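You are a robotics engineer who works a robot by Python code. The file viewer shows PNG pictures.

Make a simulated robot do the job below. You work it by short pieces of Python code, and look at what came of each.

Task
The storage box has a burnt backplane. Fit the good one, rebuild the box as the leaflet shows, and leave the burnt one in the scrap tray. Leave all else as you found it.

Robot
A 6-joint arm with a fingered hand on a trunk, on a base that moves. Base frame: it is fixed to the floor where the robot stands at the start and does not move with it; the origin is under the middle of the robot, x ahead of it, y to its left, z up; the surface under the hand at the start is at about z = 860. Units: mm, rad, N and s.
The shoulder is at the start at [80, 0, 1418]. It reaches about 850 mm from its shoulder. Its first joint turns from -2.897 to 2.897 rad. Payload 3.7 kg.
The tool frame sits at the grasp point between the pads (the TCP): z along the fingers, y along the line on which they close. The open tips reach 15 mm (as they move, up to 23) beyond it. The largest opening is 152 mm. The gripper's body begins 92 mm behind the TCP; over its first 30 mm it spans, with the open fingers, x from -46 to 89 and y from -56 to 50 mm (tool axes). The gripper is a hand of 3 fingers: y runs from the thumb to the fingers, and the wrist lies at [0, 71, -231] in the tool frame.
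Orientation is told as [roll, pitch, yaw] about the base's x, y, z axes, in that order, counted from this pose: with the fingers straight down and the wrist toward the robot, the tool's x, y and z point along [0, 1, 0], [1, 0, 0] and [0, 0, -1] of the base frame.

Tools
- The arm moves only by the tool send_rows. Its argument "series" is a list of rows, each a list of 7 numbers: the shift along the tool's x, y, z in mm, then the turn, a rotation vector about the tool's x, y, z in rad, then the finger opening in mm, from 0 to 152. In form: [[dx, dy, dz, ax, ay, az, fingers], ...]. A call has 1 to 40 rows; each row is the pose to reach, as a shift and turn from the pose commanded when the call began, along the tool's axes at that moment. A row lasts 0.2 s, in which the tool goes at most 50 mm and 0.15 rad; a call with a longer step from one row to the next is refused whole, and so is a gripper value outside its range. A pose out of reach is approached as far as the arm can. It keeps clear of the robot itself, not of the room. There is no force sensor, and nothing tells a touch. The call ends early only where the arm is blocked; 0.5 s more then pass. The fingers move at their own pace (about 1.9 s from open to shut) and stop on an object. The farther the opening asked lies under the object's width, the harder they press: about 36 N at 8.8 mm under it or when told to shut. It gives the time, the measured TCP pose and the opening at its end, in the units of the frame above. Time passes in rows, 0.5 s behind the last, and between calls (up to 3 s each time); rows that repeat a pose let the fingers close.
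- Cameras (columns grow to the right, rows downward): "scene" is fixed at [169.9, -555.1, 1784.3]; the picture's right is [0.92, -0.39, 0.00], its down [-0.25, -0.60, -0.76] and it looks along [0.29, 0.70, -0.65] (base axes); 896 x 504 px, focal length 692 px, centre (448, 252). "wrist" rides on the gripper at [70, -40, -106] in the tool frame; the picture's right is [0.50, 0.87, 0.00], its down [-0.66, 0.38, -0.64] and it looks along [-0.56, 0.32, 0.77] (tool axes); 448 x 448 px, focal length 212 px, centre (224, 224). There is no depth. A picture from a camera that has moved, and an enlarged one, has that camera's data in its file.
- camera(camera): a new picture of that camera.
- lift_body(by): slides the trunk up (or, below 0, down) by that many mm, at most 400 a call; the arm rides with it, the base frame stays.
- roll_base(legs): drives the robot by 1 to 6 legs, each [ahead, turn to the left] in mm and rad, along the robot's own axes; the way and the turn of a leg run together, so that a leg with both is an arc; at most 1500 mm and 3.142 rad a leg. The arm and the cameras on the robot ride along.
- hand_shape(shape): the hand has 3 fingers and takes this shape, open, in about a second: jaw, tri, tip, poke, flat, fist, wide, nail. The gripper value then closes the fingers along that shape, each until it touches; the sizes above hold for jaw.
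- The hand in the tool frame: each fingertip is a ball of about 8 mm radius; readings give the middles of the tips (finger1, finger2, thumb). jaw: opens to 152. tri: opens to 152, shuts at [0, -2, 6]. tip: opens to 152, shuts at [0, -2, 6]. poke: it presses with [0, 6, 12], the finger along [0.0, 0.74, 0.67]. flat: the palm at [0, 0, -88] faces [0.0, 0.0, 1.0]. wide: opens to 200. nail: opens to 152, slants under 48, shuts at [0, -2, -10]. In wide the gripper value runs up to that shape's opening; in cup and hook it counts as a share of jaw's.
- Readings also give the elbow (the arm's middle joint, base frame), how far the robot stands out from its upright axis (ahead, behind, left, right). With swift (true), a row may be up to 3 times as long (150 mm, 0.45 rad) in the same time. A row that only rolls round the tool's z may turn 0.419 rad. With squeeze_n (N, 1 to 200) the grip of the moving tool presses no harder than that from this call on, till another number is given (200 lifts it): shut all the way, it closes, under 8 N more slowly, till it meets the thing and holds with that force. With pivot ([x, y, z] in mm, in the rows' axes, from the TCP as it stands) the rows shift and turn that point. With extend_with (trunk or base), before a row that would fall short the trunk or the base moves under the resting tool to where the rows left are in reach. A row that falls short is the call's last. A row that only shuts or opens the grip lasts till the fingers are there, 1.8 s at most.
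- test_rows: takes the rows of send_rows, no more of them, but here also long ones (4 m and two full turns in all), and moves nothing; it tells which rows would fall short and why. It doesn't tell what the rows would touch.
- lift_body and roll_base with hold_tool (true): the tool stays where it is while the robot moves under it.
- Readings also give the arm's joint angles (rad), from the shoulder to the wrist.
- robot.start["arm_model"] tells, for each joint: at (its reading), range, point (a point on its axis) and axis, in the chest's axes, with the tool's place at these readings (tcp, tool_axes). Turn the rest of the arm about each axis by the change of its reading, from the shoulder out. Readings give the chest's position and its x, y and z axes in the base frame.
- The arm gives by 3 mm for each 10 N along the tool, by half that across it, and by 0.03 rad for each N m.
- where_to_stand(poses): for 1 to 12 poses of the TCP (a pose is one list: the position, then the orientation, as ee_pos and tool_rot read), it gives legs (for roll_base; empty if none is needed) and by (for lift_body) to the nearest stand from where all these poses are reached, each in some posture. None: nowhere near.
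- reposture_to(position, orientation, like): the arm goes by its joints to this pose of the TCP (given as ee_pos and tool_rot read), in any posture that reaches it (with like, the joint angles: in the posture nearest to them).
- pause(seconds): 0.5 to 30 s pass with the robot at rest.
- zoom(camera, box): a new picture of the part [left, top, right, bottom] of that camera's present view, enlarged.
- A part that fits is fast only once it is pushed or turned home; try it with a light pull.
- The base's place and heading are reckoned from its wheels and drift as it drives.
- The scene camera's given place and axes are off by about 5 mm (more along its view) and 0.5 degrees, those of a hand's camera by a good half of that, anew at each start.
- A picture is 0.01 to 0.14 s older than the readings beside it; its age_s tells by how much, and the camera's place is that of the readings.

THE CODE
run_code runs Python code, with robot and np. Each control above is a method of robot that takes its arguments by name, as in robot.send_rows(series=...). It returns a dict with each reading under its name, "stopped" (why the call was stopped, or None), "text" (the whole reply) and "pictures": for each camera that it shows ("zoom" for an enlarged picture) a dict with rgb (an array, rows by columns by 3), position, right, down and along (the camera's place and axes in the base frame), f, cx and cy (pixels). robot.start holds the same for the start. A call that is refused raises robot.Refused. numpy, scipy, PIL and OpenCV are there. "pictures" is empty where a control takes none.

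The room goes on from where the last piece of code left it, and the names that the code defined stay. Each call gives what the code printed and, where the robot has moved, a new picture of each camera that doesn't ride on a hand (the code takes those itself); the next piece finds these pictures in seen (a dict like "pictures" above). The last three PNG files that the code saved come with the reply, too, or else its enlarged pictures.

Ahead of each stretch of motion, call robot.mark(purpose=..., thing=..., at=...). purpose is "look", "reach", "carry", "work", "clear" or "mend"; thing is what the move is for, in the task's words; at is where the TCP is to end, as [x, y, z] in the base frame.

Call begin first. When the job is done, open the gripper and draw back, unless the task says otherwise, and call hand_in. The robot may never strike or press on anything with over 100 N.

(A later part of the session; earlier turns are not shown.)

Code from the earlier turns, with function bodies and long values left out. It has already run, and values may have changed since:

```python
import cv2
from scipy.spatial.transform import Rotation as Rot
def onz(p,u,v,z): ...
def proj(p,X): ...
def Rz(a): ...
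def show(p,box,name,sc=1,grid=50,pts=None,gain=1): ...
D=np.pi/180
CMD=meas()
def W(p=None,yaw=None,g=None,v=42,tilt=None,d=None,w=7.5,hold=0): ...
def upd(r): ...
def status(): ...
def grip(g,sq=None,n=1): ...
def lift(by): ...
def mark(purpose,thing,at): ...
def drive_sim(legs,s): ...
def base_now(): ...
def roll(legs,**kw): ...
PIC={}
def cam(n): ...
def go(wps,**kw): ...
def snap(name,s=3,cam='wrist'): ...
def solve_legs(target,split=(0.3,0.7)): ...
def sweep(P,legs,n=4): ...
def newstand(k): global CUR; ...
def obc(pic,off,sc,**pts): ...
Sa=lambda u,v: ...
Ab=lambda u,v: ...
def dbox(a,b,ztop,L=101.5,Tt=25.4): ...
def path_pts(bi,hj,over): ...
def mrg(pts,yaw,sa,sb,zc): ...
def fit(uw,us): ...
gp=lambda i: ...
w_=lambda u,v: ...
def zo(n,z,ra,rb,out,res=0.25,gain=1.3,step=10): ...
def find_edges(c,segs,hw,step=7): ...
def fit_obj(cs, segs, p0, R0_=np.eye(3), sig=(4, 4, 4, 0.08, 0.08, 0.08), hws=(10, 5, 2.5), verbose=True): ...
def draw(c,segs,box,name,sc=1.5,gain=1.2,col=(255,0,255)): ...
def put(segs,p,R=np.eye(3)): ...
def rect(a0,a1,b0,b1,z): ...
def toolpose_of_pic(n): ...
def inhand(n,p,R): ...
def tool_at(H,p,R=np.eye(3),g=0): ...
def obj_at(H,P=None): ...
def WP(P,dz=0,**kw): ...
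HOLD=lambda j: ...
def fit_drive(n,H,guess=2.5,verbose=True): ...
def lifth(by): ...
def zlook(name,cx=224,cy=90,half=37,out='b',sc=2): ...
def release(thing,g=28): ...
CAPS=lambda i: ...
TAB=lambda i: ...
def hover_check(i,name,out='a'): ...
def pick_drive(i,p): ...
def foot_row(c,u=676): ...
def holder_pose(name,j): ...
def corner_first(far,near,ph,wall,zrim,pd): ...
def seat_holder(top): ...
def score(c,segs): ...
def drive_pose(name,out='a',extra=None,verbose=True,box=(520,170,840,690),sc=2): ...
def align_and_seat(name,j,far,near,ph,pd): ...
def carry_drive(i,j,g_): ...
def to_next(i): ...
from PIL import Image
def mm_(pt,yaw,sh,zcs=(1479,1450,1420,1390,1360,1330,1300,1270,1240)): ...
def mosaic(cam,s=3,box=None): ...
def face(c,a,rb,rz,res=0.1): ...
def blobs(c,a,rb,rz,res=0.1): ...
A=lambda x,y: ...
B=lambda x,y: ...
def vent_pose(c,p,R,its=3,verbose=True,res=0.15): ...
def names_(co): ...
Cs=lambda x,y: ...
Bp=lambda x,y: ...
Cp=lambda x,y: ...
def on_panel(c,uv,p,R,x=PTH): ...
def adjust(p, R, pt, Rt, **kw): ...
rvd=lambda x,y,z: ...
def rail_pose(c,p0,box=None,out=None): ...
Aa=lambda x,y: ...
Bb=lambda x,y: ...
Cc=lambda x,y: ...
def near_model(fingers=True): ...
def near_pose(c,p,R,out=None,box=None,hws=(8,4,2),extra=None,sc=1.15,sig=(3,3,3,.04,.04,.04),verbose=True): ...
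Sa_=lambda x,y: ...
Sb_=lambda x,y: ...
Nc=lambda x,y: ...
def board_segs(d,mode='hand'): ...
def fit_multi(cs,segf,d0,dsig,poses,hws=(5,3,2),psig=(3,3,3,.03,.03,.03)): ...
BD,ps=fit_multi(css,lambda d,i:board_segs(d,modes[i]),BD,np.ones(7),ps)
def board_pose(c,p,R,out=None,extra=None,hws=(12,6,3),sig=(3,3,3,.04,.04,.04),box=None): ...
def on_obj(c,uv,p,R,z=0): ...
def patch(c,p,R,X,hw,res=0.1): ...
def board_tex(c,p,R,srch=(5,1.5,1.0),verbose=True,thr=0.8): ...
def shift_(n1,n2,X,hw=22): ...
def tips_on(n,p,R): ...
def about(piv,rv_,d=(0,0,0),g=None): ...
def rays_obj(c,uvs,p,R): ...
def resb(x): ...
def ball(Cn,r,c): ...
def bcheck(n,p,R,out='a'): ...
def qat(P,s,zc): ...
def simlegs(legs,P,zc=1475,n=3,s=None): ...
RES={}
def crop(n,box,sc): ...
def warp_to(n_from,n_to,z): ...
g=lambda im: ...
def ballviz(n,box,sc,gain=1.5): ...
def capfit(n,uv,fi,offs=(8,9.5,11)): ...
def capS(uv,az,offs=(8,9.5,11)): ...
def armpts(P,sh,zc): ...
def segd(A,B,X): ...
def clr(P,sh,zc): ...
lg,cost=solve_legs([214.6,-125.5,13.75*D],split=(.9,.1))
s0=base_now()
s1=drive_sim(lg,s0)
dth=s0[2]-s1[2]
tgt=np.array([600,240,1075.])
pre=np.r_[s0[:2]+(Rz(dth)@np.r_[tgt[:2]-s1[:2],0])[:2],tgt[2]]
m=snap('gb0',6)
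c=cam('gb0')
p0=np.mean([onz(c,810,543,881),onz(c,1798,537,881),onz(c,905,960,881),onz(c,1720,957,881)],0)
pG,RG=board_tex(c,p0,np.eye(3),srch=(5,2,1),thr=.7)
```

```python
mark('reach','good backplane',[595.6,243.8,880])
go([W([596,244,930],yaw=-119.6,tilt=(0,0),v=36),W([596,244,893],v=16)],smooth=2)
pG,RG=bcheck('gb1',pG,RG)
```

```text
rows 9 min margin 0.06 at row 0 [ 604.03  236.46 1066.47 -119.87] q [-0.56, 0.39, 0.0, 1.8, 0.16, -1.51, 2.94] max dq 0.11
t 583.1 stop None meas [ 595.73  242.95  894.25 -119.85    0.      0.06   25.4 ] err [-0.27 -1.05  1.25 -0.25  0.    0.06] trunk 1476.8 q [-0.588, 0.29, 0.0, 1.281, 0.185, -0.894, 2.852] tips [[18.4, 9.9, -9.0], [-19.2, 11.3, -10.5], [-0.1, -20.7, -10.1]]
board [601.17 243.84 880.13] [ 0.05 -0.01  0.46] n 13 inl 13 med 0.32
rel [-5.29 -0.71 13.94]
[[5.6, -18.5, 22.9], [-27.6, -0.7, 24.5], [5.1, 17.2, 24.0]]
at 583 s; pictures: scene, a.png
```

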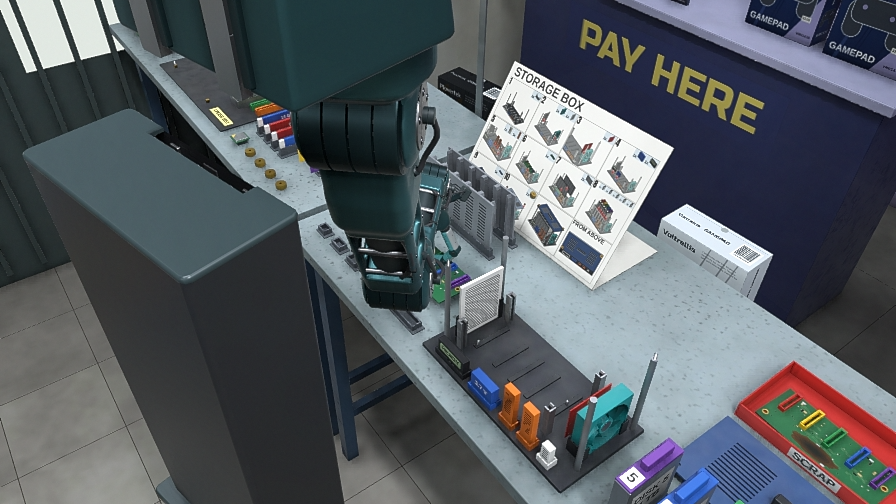

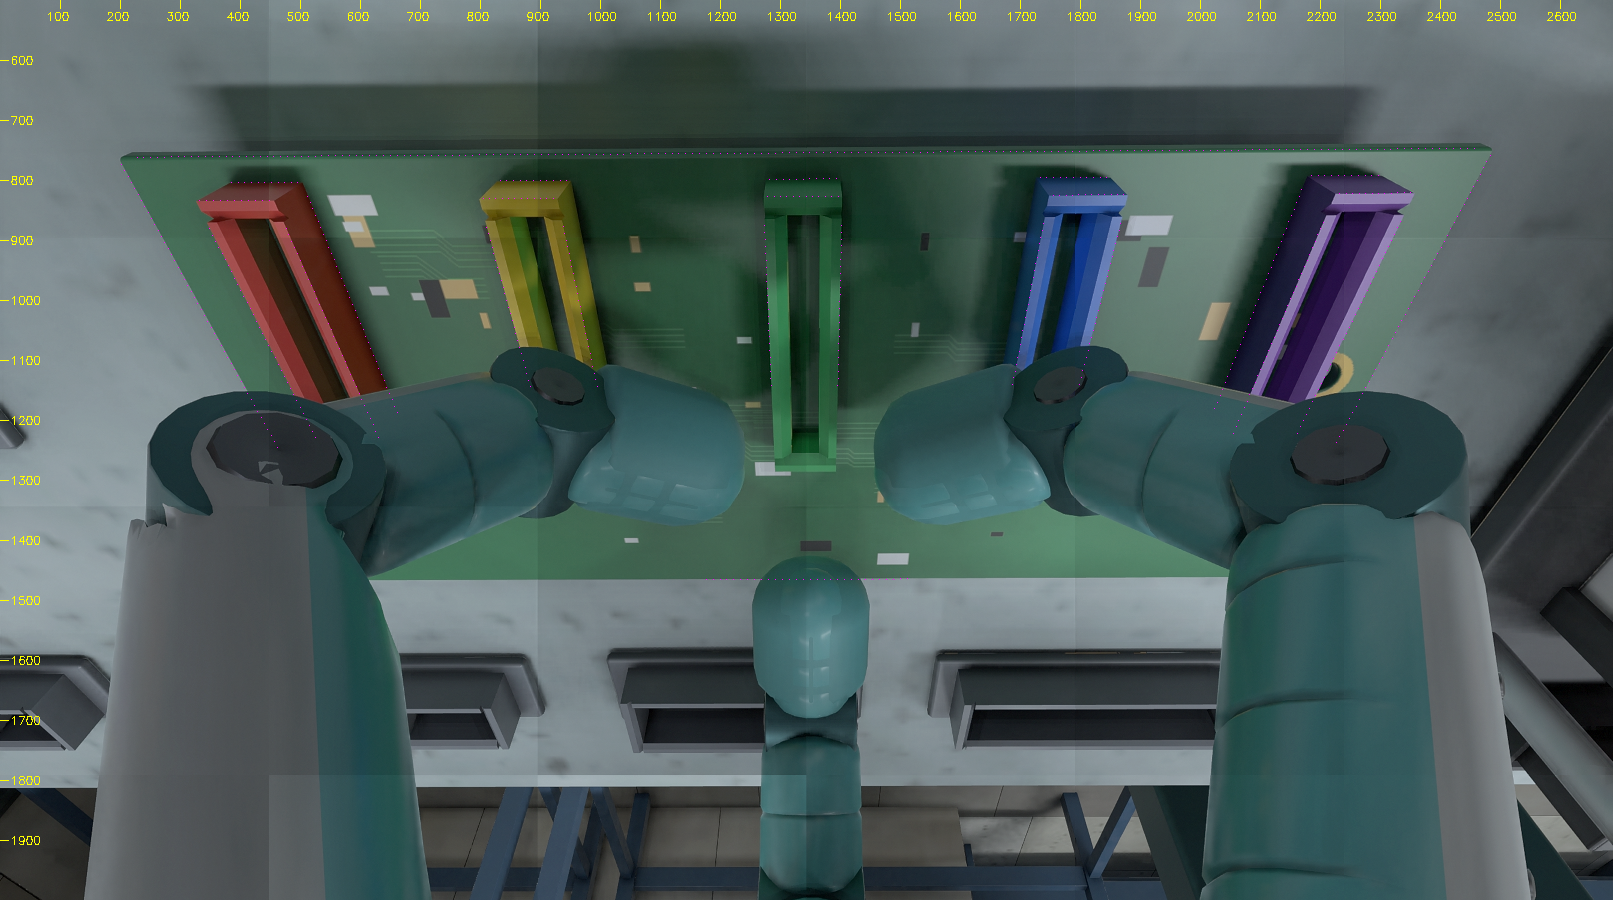

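```python
go([W([596.6,244.7,883],yaw=-119.4,v=8),W([596.6,244.7,878.4],v=3)],smooth=1)
grip(5,28,2)
pG,RG=bcheck('gb2',pG,RG,out='b')
mark('carry','good backplane',[580,-69,880])
go([W([596.6,244.7,892],v=3.5)],smooth=1)
pG,RG=bcheck('gb3',pG+[0,0,12],RG)
```

```text
rows 4 min margin 0.16 at row 0 [ 596.22  244.26  889.3  -119.53] q [-0.59, 0.3, 0.0, 1.25, 0.19, -0.87, 2.84] max dq 0.03
t 584.2 stop None meas [ 597.83  244.55  880.17 -119.43    0.09   -0.15   25.3 ] err [ 1.23 -0.15  1.77 -0.03  0.09 -0.15] trunk 1476.3 q [-0.586, 0.305, 0.0, 1.206, 0.202, -0.834, 2.824] tips [[17.2, 9.3, -9.6], [-19.2, 11.3, -10.5], [-0.1, -20.7, -10.1]]
t 585.1 stop None meas [ 597.92  244.74  880.03 -119.34   -0.06   -0.27   10.1 ] err [ 1.32  0.04  1.63  0.06 -0.06 -0.27] trunk 1476.2 q [-0.588, 0.305, 0.0, 1.206, 0.197, -0.834, 2.826] tips [[13.4, 8.3, -10.2], [4.1, -2.3, -25.1], [-0.3, -13.8, -11.0]]
board [602.86 244.59 879.93] [ 0.09  0.03 -1.07] n 13 inl 13 med 0.37
rel [-4.84  0.23  0.19]
[[3.0, -13.5, 10.5], [-0.3, 0.3, 25.3], [1.4, 12.5, 11.2]]
rows 5 min margin 0.16 at row 4 [ 596.6  244.7  892.  -119.4] q [-0.59, 0.3, 0.0, 1.26, 0.19, -0.89, 2.84] max dq 0.02
t 586.6 stop None meas [ 596.33  244.22  892.81 -119.37    0.11    0.09    6.1 ] err [-0.27 -0.48  0.81  0.03  0.11  0.09] trunk 1475.8 q [-0.586, 0.295, 0.0, 1.271, 0.195, -0.89, 2.838] tips [[13.1, 7.1, -10.3], [5.0, -2.3, -21.1], [-0.1, -12.9, -8.8]]
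board [601.43 244.2  891.05] [-0.21 -1.06 -2.  ] n 13 inl 12 med 0.30
rel [-4.94  0.03  1.78]
[[3.7, -12.5, 11.9], [1.0, -0.5, 22.9], [1.1, 11.3, 10.6]]
at 587 s; pictures: scene, b.png, a.png
```

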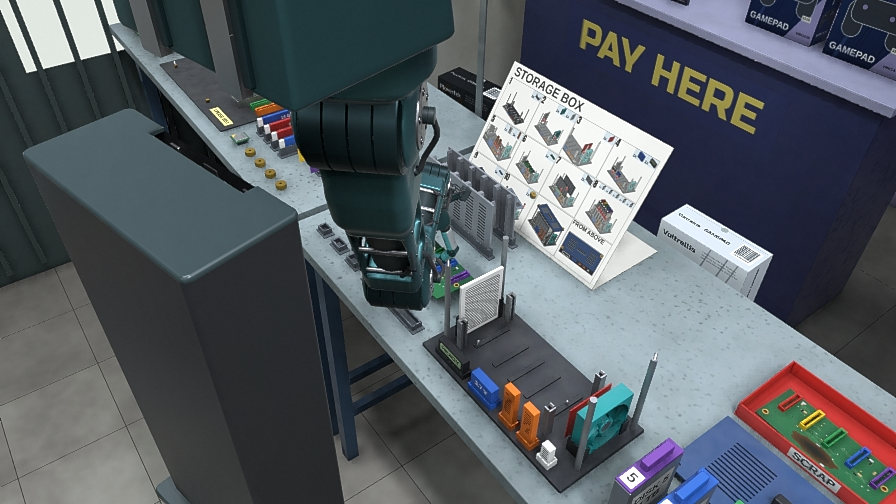

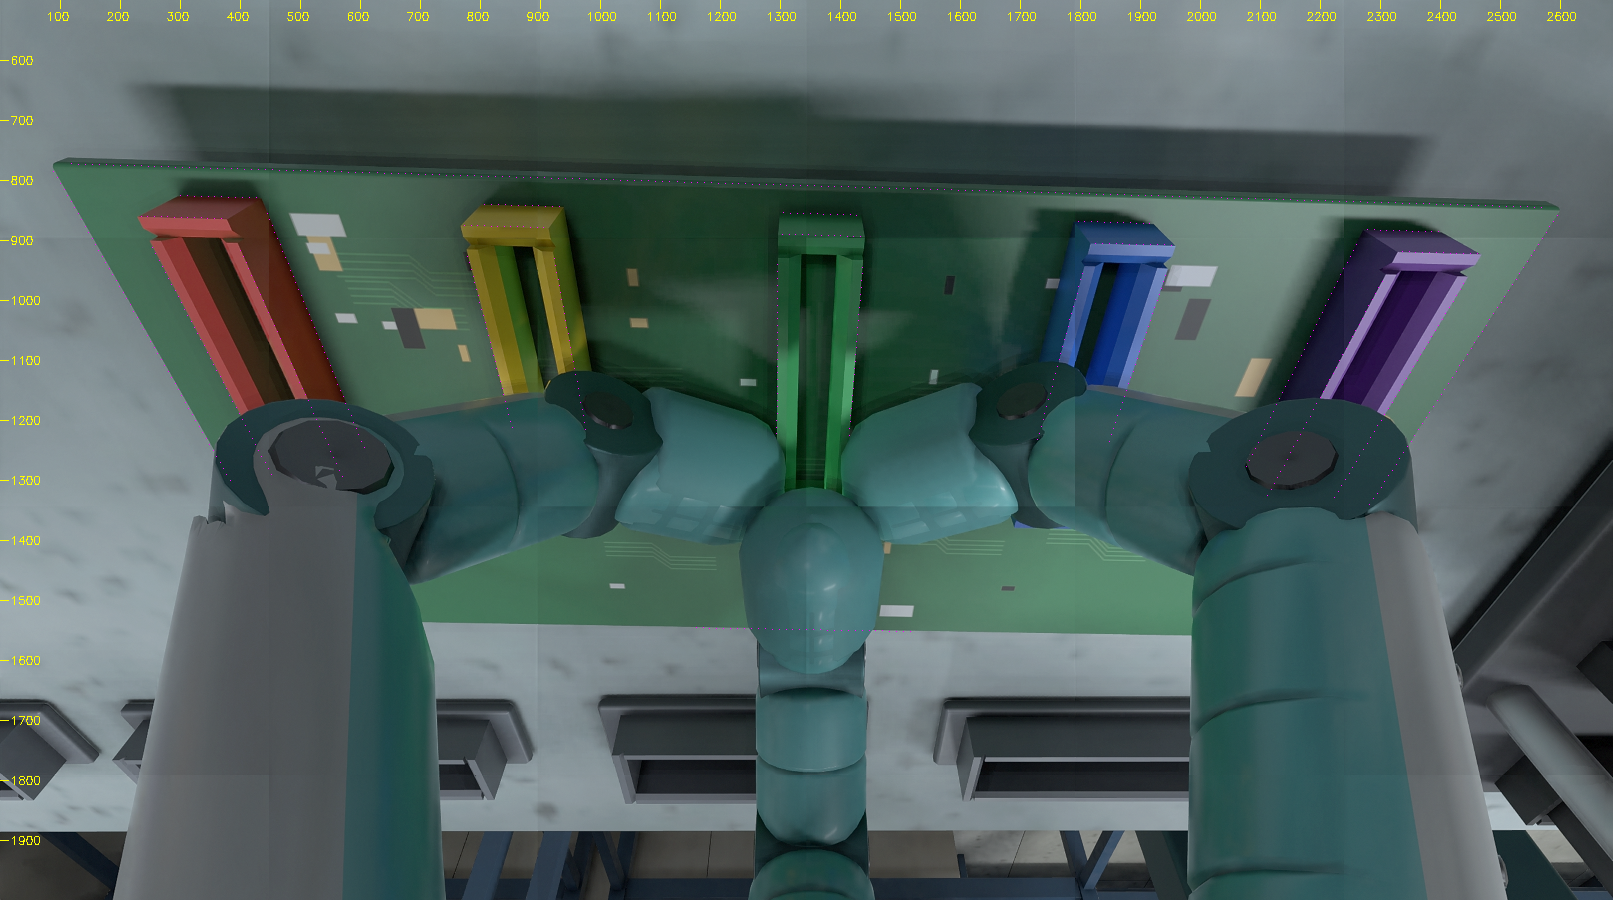

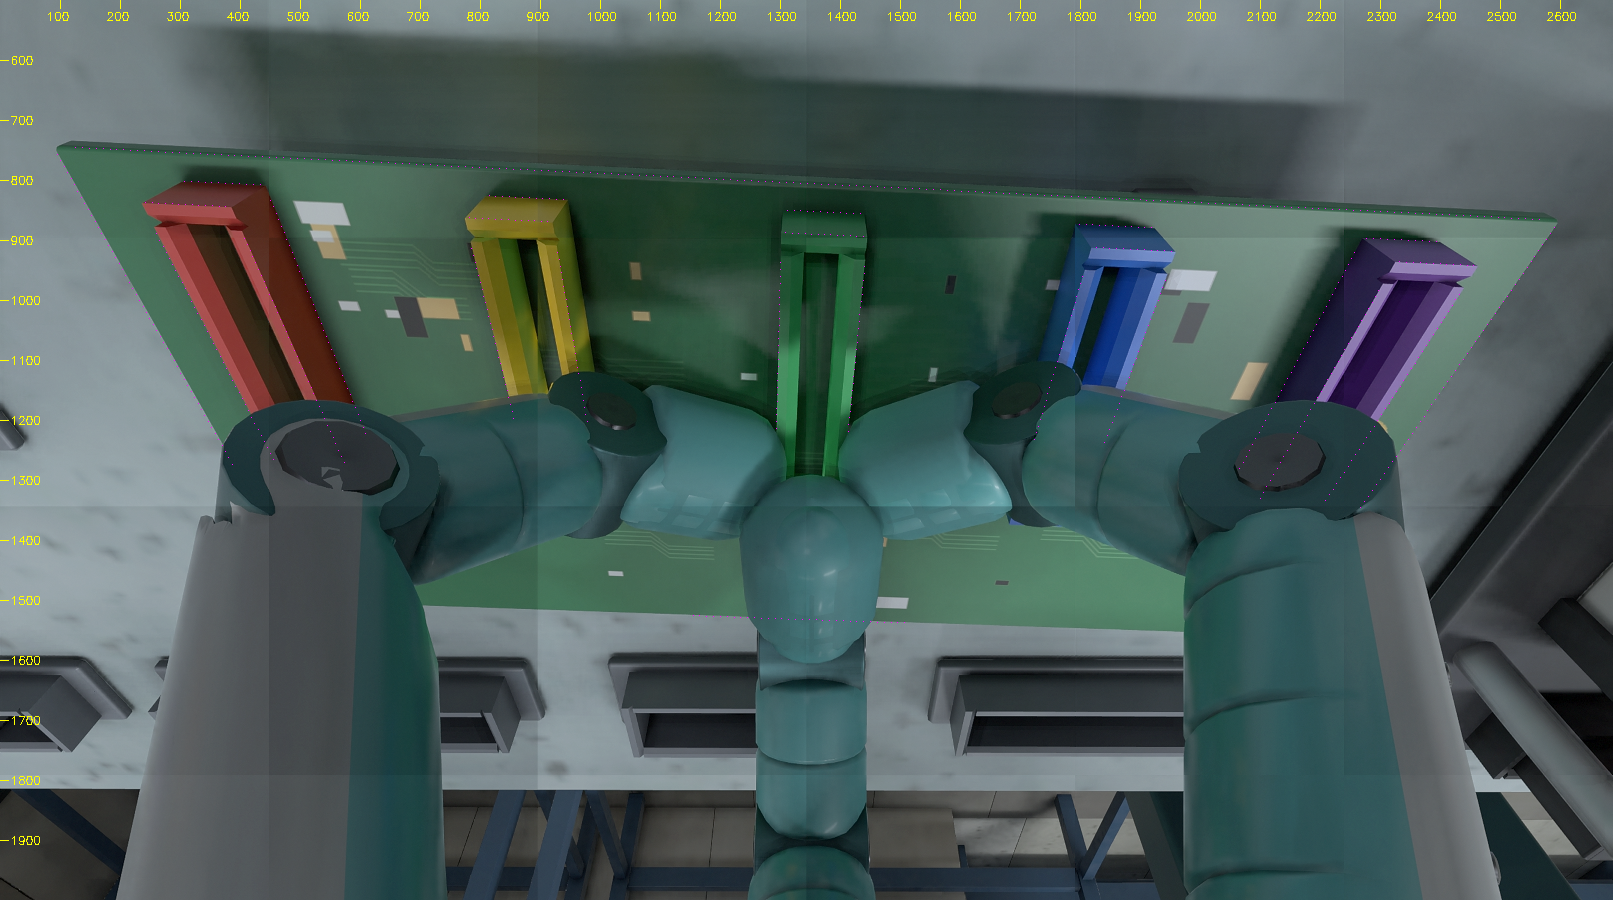

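```python
HG=inhand('gb3',pG,RG)
go([W([595,244,935],yaw=-118.5,v=9)],smooth=1.5)
p,R=obj_at(HG);pG,RG=bcheck('gb4',p,R);H_=inhand('gb4',pG,RG);print(H_[0],HG[0],Rot.from_matrix(H_[1]@HG[1].T).as_rotvec()/D)
```

```text
rows 7 min margin 0.15 at row 6 [ 595.   244.   935.  -118.5] q [-0.59, 0.29, 0.0, 1.45, 0.18, -1.06, 2.86] max dq 0.03
t 588.3 stop None meas [ 594.83  242.84  933.38 -118.35    0.18   -0.12    7.8 ] err [-0.17 -1.16 -1.62  0.15  0.18 -0.12] trunk 1475.8 q [-0.583, 0.279, 0.0, 1.45, 0.188, -1.051, 2.85] tips [[13.0, 6.6, -9.3], [-2.9, 1.9, -15.5], [-0.1, -12.9, -8.8]]
board [599.82 242.79 931.36] [ 1.77 -1.76 -0.81] n 13 inl 11 med 0.26
rel [-5.03 -0.22  2.24]
[[3.8, -11.8, 11.8], [-7.9, -0.1, 18.0], [1.2, 11.5, 10.7]]
[ 4.32 -2.57  2.25] [ 4.32 -2.4   1.78] [ 1.86 -0.35 -0.21]
at 588 s; pictures: scene, a.png
```

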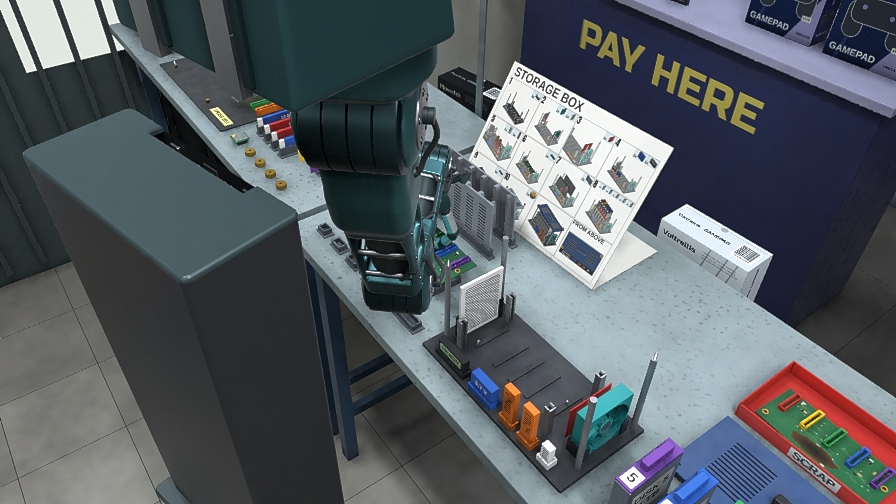

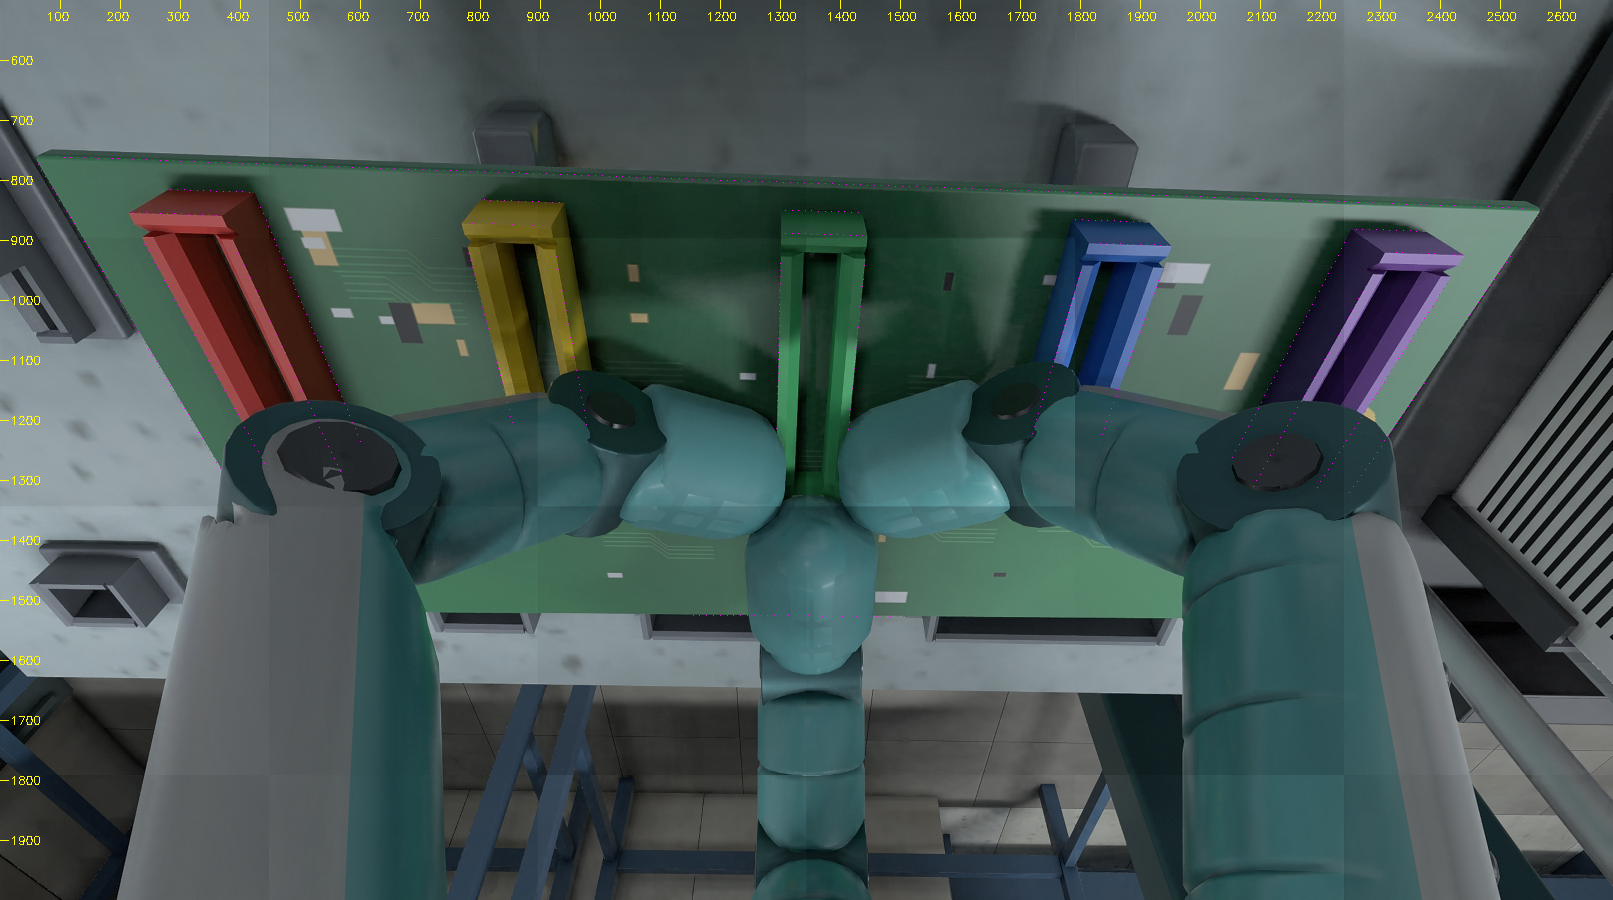

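```python
HG=H_
r=robot.pause(seconds=2);upd(r);status()
p,R=obj_at(HG);pG,RG=bcheck('gb5',p,R);H_=inhand('gb5',pG,RG);print(H_[0],HG[0],Rot.from_matrix(H_[1]@HG[1].T).as_rotvec()/D)
```

```text
t 590.3 stop None meas [ 594.65  243.04  933.08 -118.33    0.2    -0.03    7.7 ] err [-0.35 -0.96 -1.92  0.17  0.2  -0.03] trunk 1475.8 q [-0.583, 0.279, 0.0, 1.449, 0.19, -1.051, 2.85] tips [[13.0, 6.6, -9.3], [-2.9, 1.9, -15.5], [-0.1, -12.9, -8.8]]
board [599.67 242.87 931.  ] [ 1.47 -1.71 -0.46] n 13 inl 13 med 0.31
rel [-5.03 -0.11  2.31]
[[3.7, -11.8, 11.8], [-7.9, -0.1, 18.1], [1.3, 11.5, 10.8]]
[ 4.38 -2.47  2.31] [ 4.32 -2.57  2.25] [-0.26  0.17 -0.35]
at 590 s; pictures: scene, a.png
```

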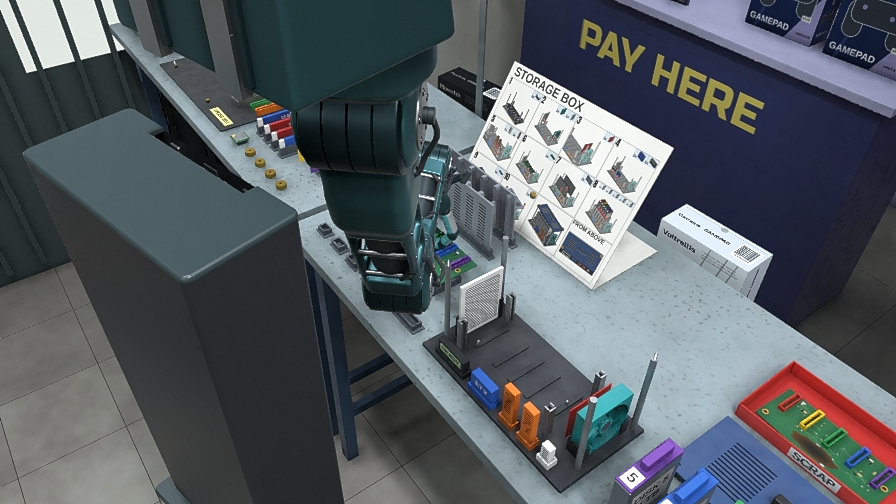

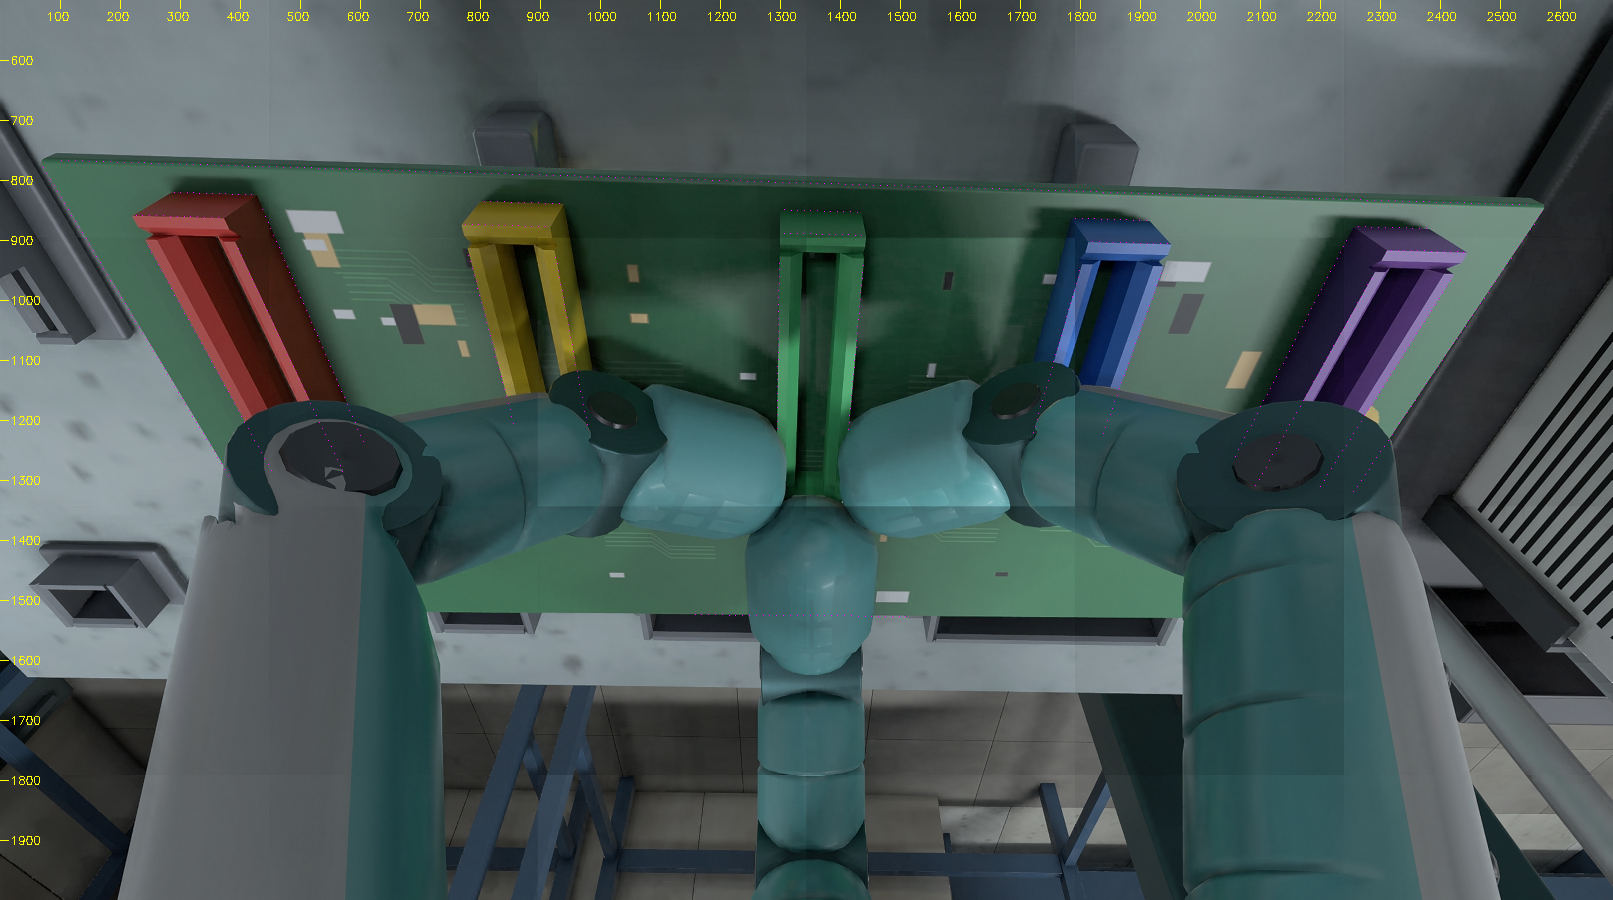

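```python
HG=H_
cS2=cam('S202')
f=lambda u,v,z:onz(cS2,2250+u/.8,1300+v/.8,z).round(1)
for uv in ((473,619),(487,629),(633,530),(647,540),(562,710),(577,721),(724,612),(739,625),(635,782),(798,681),(813,696),(712,858),(728,871),(876,754),(892,768),(980,851),(996,866)): print(uv,f(*uv,877.4))
print('pins',f(497,596,886.5),f(923,885,886.5))
show(PIC['S202'],(2800,1930,3100,2130),'a',sc=4.5,grid=50,gain=1.8)
show(PIC['S202'],(3280,2330,3580,2530),'b',sc=4.5,grid=50,gain=1.8)
```

```text
(473, 619) [549.8  24.3 877.4]
(487, 629) [551.   17.6 877.4]
(633, 530) [624.5  23.8 877.4]
(647, 540) [625.5  16.9 877.4]
(562, 710) [549.2 -27.  877.4]
(577, 721) [550.3 -33.9 877.4]
(724, 612) [625.3 -26.1 877.4]
(739, 625) [625.6 -34.  877.4]
(635, 782) [549.4 -66.3 877.4]
(798, 681) [625.1 -65.8 877.4]
(813, 696) [624.8 -74.  877.4]
(712, 858) [ 549.6 -106.   877.4]
(728, 871) [ 550.4 -113.2  877.4]
(876, 754) [ 624.9 -106.   877.4]
(892, 768) [ 625.1 -113.7  877.4]
(980, 851) [ 624.7 -156.9  877.4]
(996, 866) [ 624.6 -164.5  877.4]
pins [558.3  21.7 886.5] [ 593.6 -160.1  886.5]
at 590 s; pictures: a.png, b.png
```

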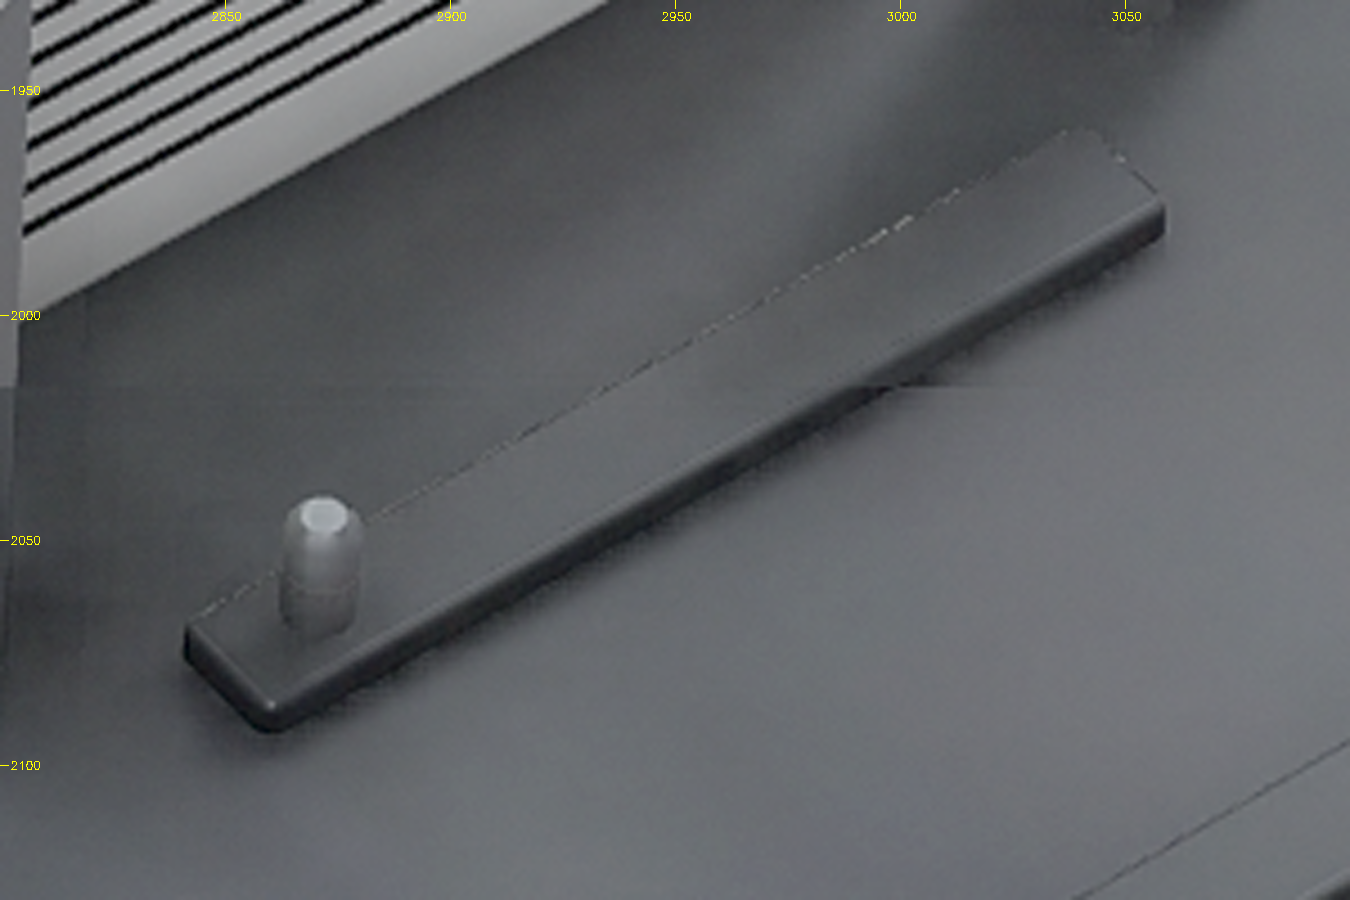

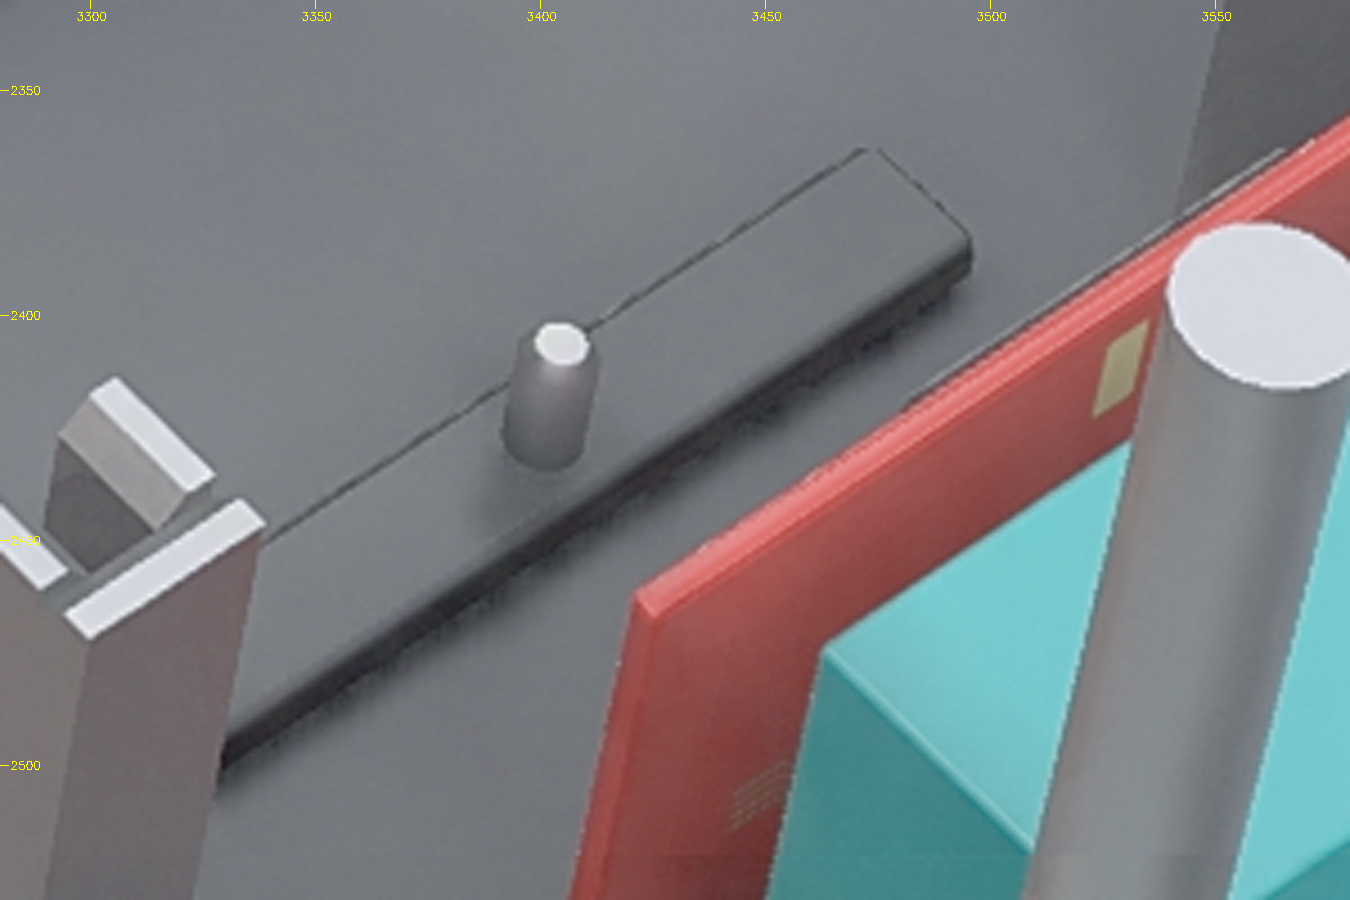

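```python
mark('carry','good backplane',[582.5,-69.6,882])
go([W([593,240,1030],v=22),W([591,200,1066],tilt=(-.6,1.2),v=22),W([586,-40,1066],v=28),W([583.5,-70,1035],v=22),W([583.5,-70,975],tilt=(-1.1,1.6),v=20),W([583.5,-70,950],v=10)],smooth=2.5)
p,R=obj_at(HG);pG,RG=bcheck('gb6',p,R);H_=inhand('gb6',pG,RG);print(H_[0],HG[0],Rot.from_matrix(H_[1]@HG[1].T).as_rotvec()/D)
show(PIC['gb6'],(0,0,2688,1400),'b',sc=.6,grid=200,gain=1.5)
```

```text
rows 26 min margin 0.09 at row 5 [ 592.7   232.32 1032.81 -118.5 ] q [-0.57, 0.32, 0.0, 1.78, 0.17, -1.42, 2.91] max dq 0.10
t 596.0 stop None meas [ 584.31  -70.3   950.19 -118.4    -0.86    1.47    7.7 ] err [ 0.81 -0.3   0.19  0.1   0.24 -0.13] trunk 1475.8 q [0.323, -0.091, 0.0, 1.984, 0.614, -1.593, 2.096] tips [[13.0, 6.6, -9.3], [-2.9, 1.9, -15.5], [-0.1, -12.9, -8.8]]
board [589.39 -70.74 947.64] [-0.21 -0.83  0.34] n 12 inl 12 med 0.43
rel [-5.15  0.1   2.58]
[[3.5, -11.8, 11.7], [-7.9, 0.0, 18.3], [1.3, 11.6, 11.1]]
[ 4.62 -2.42  2.44] [ 4.38 -2.47  2.31] [-0.3   0.82 -0.78]
at 596 s; pictures: scene, a.png, b.png
```

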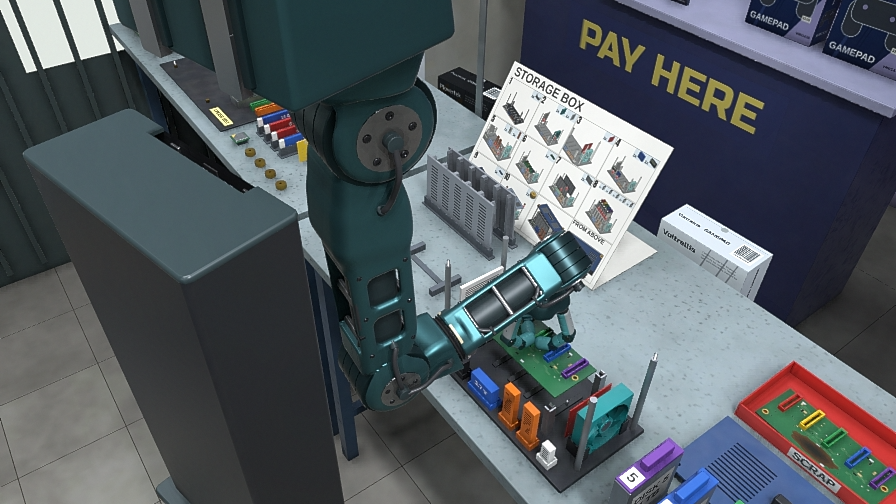

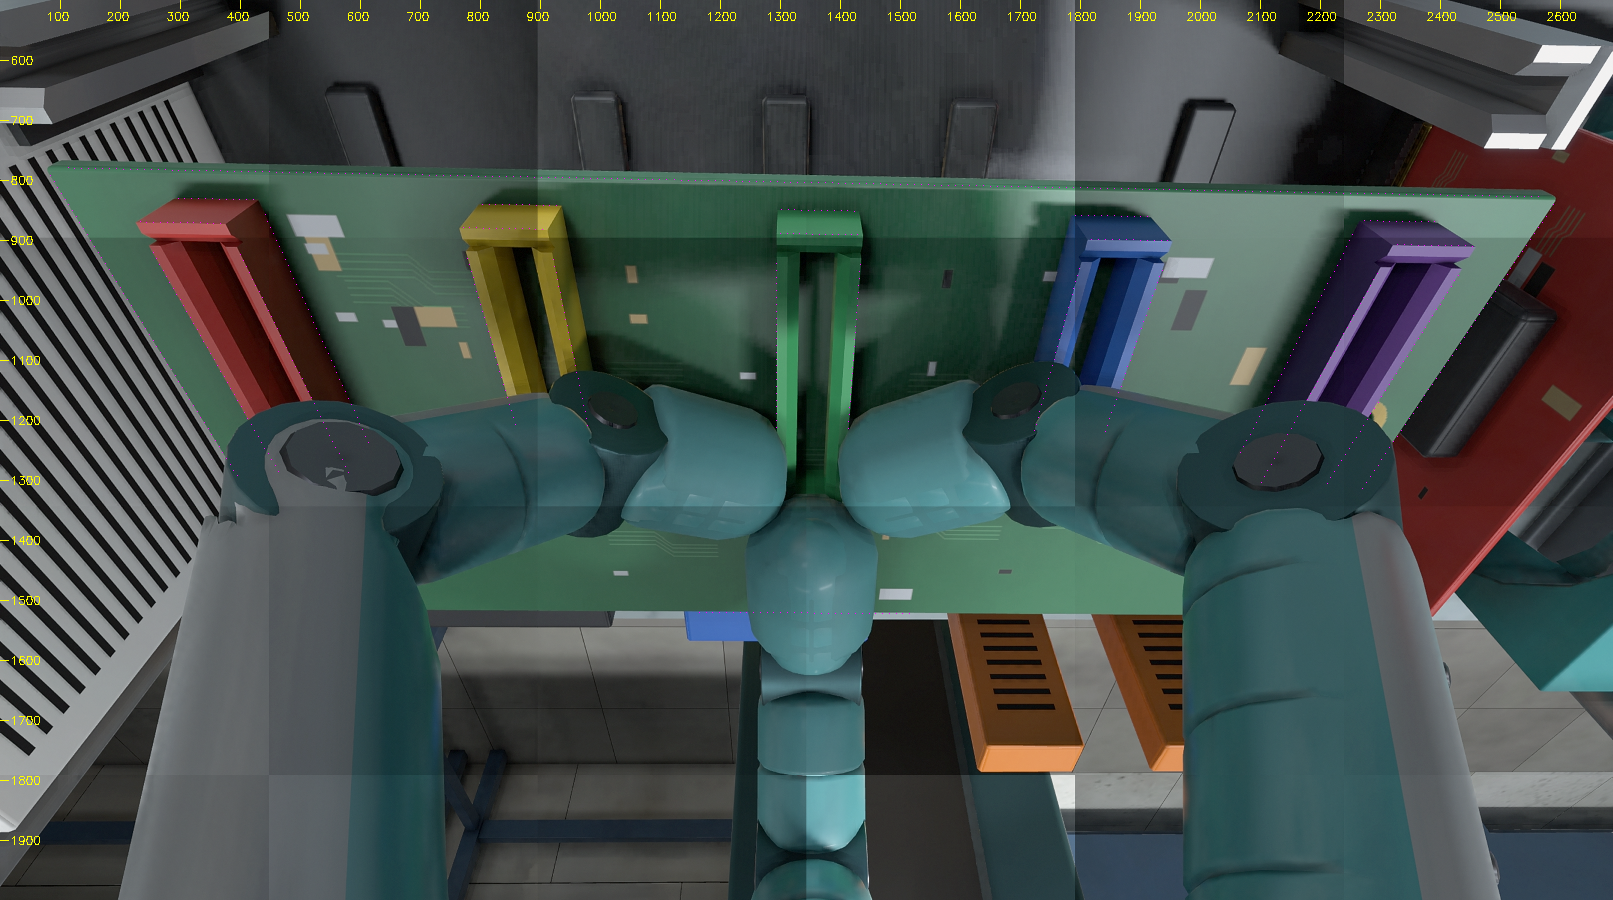

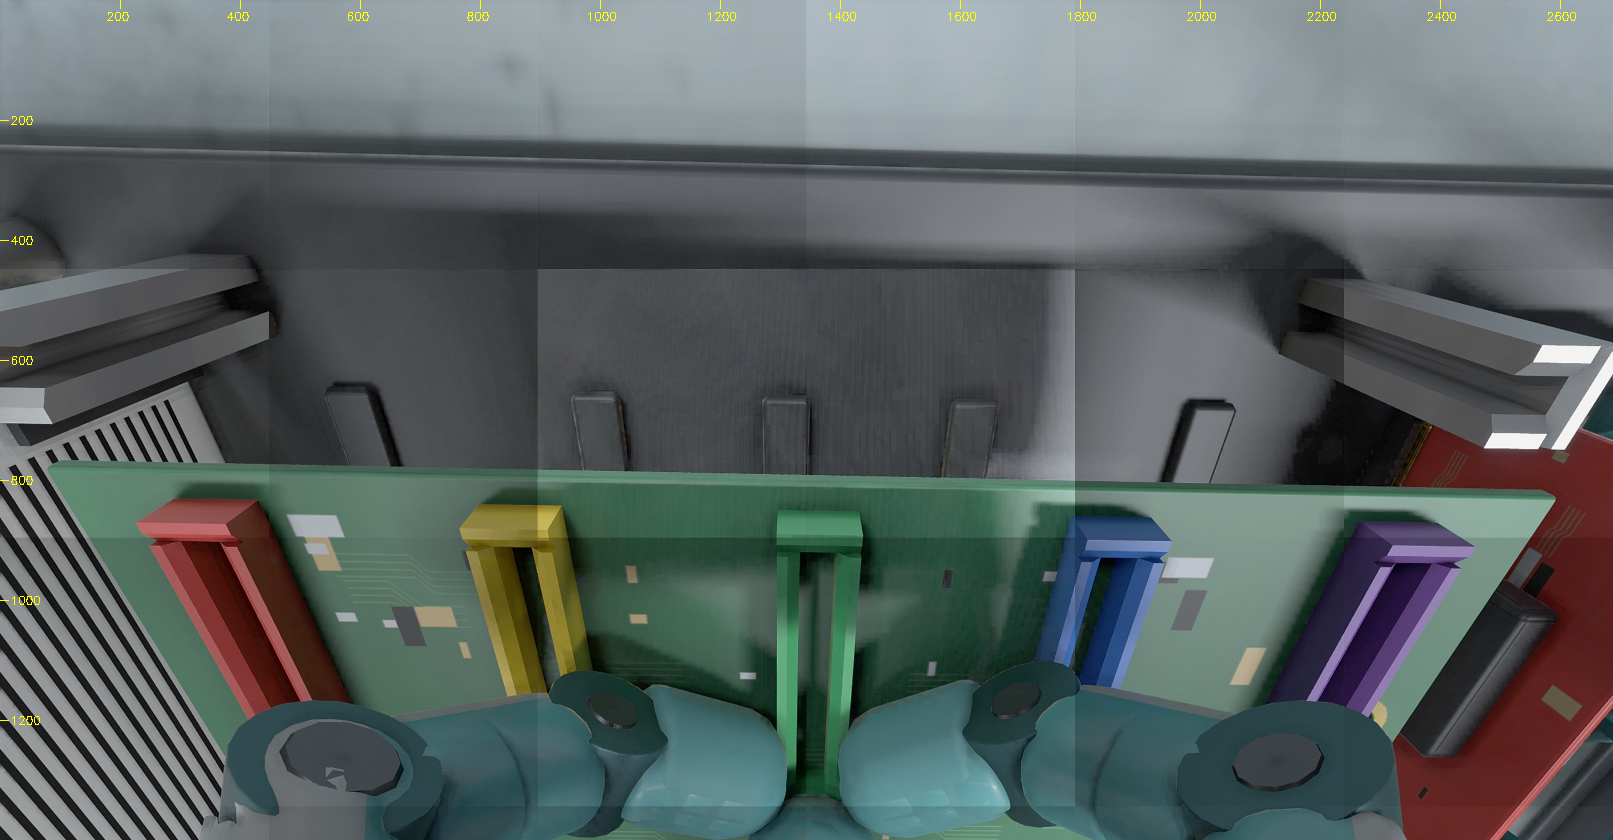

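```python
def ortho(c,z,a0,a1,b0,b1,res=.15,gain=1.8):
    A,B=np.meshgrid(np.arange(a1,a0,-res),np.arange(b1,b0,-res),indexing='ij')
    uv=proj(c,np.stack([A,B,np.full_like(A,z)],-1)).astype('f4')-.5
    im=cv2.remap(c['rgb'],uv[...,0],uv[...,1],cv2.INTER_CUBIC)
    return (255*(im/255.)**(1/gain)).astype(np.uint8)
def ortho_show(c,z,a0,a1,b0,b1,res=.15,gain=1.8,step=5):
    im=ortho(c,z,a0,a1,b0,b1,res,gain).copy()
    for a in range(int(np.ceil(a0/step))*step,int(a1),step):
        y=int((a1-a)/res);cv2.line(im,(0,y),(8,y),(255,255,0),1);cv2.putText(im,str(a),(10,y+4),0,.38,(255,255,0),1)
    for b in range(int(np.ceil(b0/step))*step,int(b1),step):
        x=int((b1-b)/res);cv2.line(im,(x,0),(x,8),(255,255,0),1)
        if b%(2*step)==0: cv2.putText(im,str(b),(x-12,20),0,.38,(255,255,0),1)
    return im
c=cam('gb6')
Image.fromarray(np.vstack([ortho_show(c,877.4,605,635,-185,45),ortho_show(c,873.3,628,672,-185,45)])).save('a.png')
im=ortho(c,877.4,614,621,-185,45,.05,1).astype(float).mean((0,2));bs=np.arange(45,-185,-.05)
import matplotlib;matplotlib.use('Agg');import matplotlib.pyplot as plt
fig,ax=plt.subplots(2,5,figsize=(16,6))
for k,y in enumerate((21,-30,-70,-110,-161)):
    m=np.abs(bs-y)<7;ax[0,k].plot(bs[m],im[m]);ax[0,k].grid()
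    pr=ortho(c,877.4,620,631,y-1.5,y+2.5,.05,1).astype(float).mean((1,2));ax[1,k].plot(np.arange(631,620,-.05)[:len(pr)],pr);ax[1,k].grid()
plt.tight_layout();plt.savefig('b.png')
```

```text
Traceback (most recent call last):
  File "code191", line 18, in <module>
    import matplotlib;matplotlib.use('Agg');import matplotlib.pyplot as plt
    ^^^^^^^^^^^^^^^^^
ModuleNotFoundError: No module named 'matplotlib'
at 596 s; pictures: a.png
```

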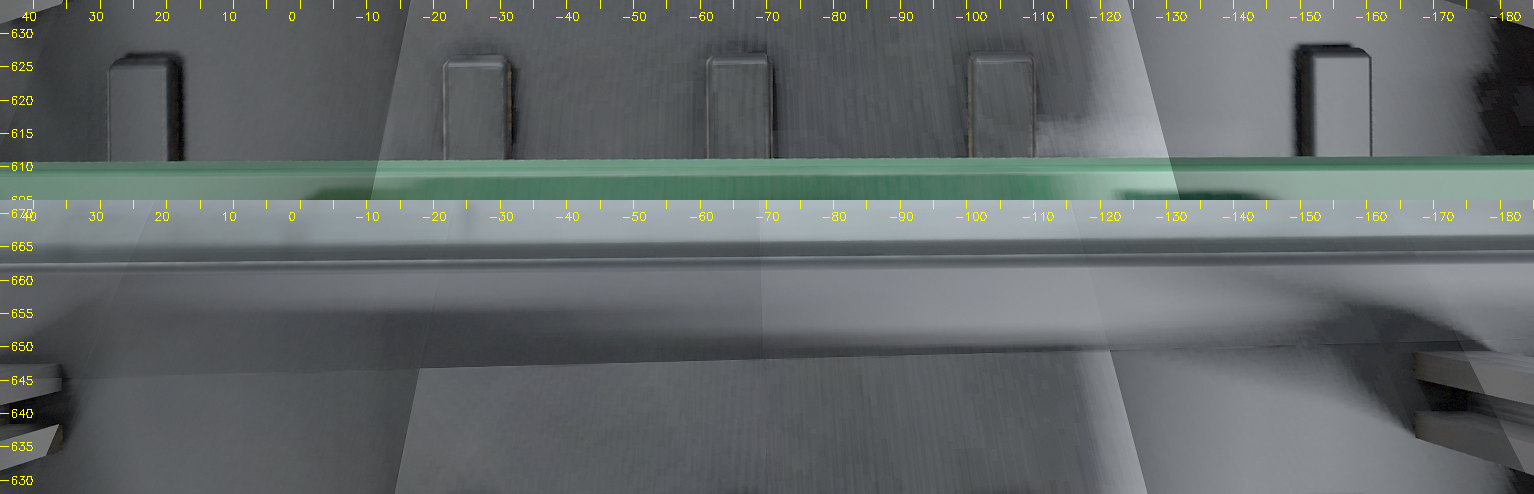

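```python
def cam_in(c,p,R):
    d=dict(c);d['position']=R.T@(np.array(c['position'])-p)
    for k in('right','down','along'): d[k]=R.T@np.array(c[k])
    return d
rows=[];pins=[]
for n in ('o4','o6','o7','o9','o12','o16'):
    cb=cam_in(cam(n),*RES[n]);rows.append(ortho_show(cb,-6.7,68,82,-110,110,.15,step=5))
    pins.append(np.vstack([np.hstack([ortho(cb,z,x-6,x+6,y-6,y+6,.1,1.2) for x,y in ((-29.6,90.9),(6.4,-90.9))]) for z in (0,6.4)]))
cb=cam_in(cam('gb6'),np.array([588.8,-65.9,880.1]),Rz(.42*D));rows.append(ortho_show(cb,-6.7,68,82,-110,110,.15,step=5))
Image.fromarray(np.vstack(rows)).save('a.png')
im=np.hstack(pins).copy()
for y in (60,180):
    for x in range(60,im.shape[1],120): cv2.drawMarker(im,(x,y),(255,0,255),0,9,1)
Image.fromarray(im).save('b.png')
def edge_a(cb,y0,y1):
    pr=ortho(cb,-6.7,70,80,y0,y1,.05,1).astype(float).mean((1,2));a_=np.arange(80,70,-.05)[:len(pr)];g_=np.gradient(cv2.GaussianBlur(pr[:,None],(1,0),0,sigmaY=3).ravel()) if 0 else np.gradient(np.convolve(pr,np.ones(5)/5,'same'))
    m=(a_>72.5)&(a_<76.3);return a_[m][np.argmax(g_[m])].round(2)
for n in ('o2','o4','o6','o7','o9','o12','o16'):
    cb_=cam_in(cam(n),*RES[n]);print(n,[edge_a(cb_,y-15,y+15) for y in (80,0,-80)])
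print('gb6',[edge_a(cb,y-15,y+15) for y in (80,0,-80)])
```

```text
o2 [np.float64(74.7), np.float64(74.65), np.float64(74.55)]
o4 [np.float64(73.6), np.float64(73.55), np.float64(75.8)]
o6 [np.float64(76.2), np.float64(73.75), np.float64(73.0)]
o7 [np.float64(74.65), np.float64(74.65), np.float64(74.0)]
o9 [np.float64(75.35), np.float64(75.4), np.float64(72.75)]
o12 [np.float64(75.75), np.float64(75.8), np.float64(75.8)]
o16 [np.float64(75.7), np.float64(75.65), np.float64(75.55)]
gb6 [np.float64(74.6), np.float64(74.75), np.float64(74.85)]
at 596 s; pictures: a.png, b.png
```

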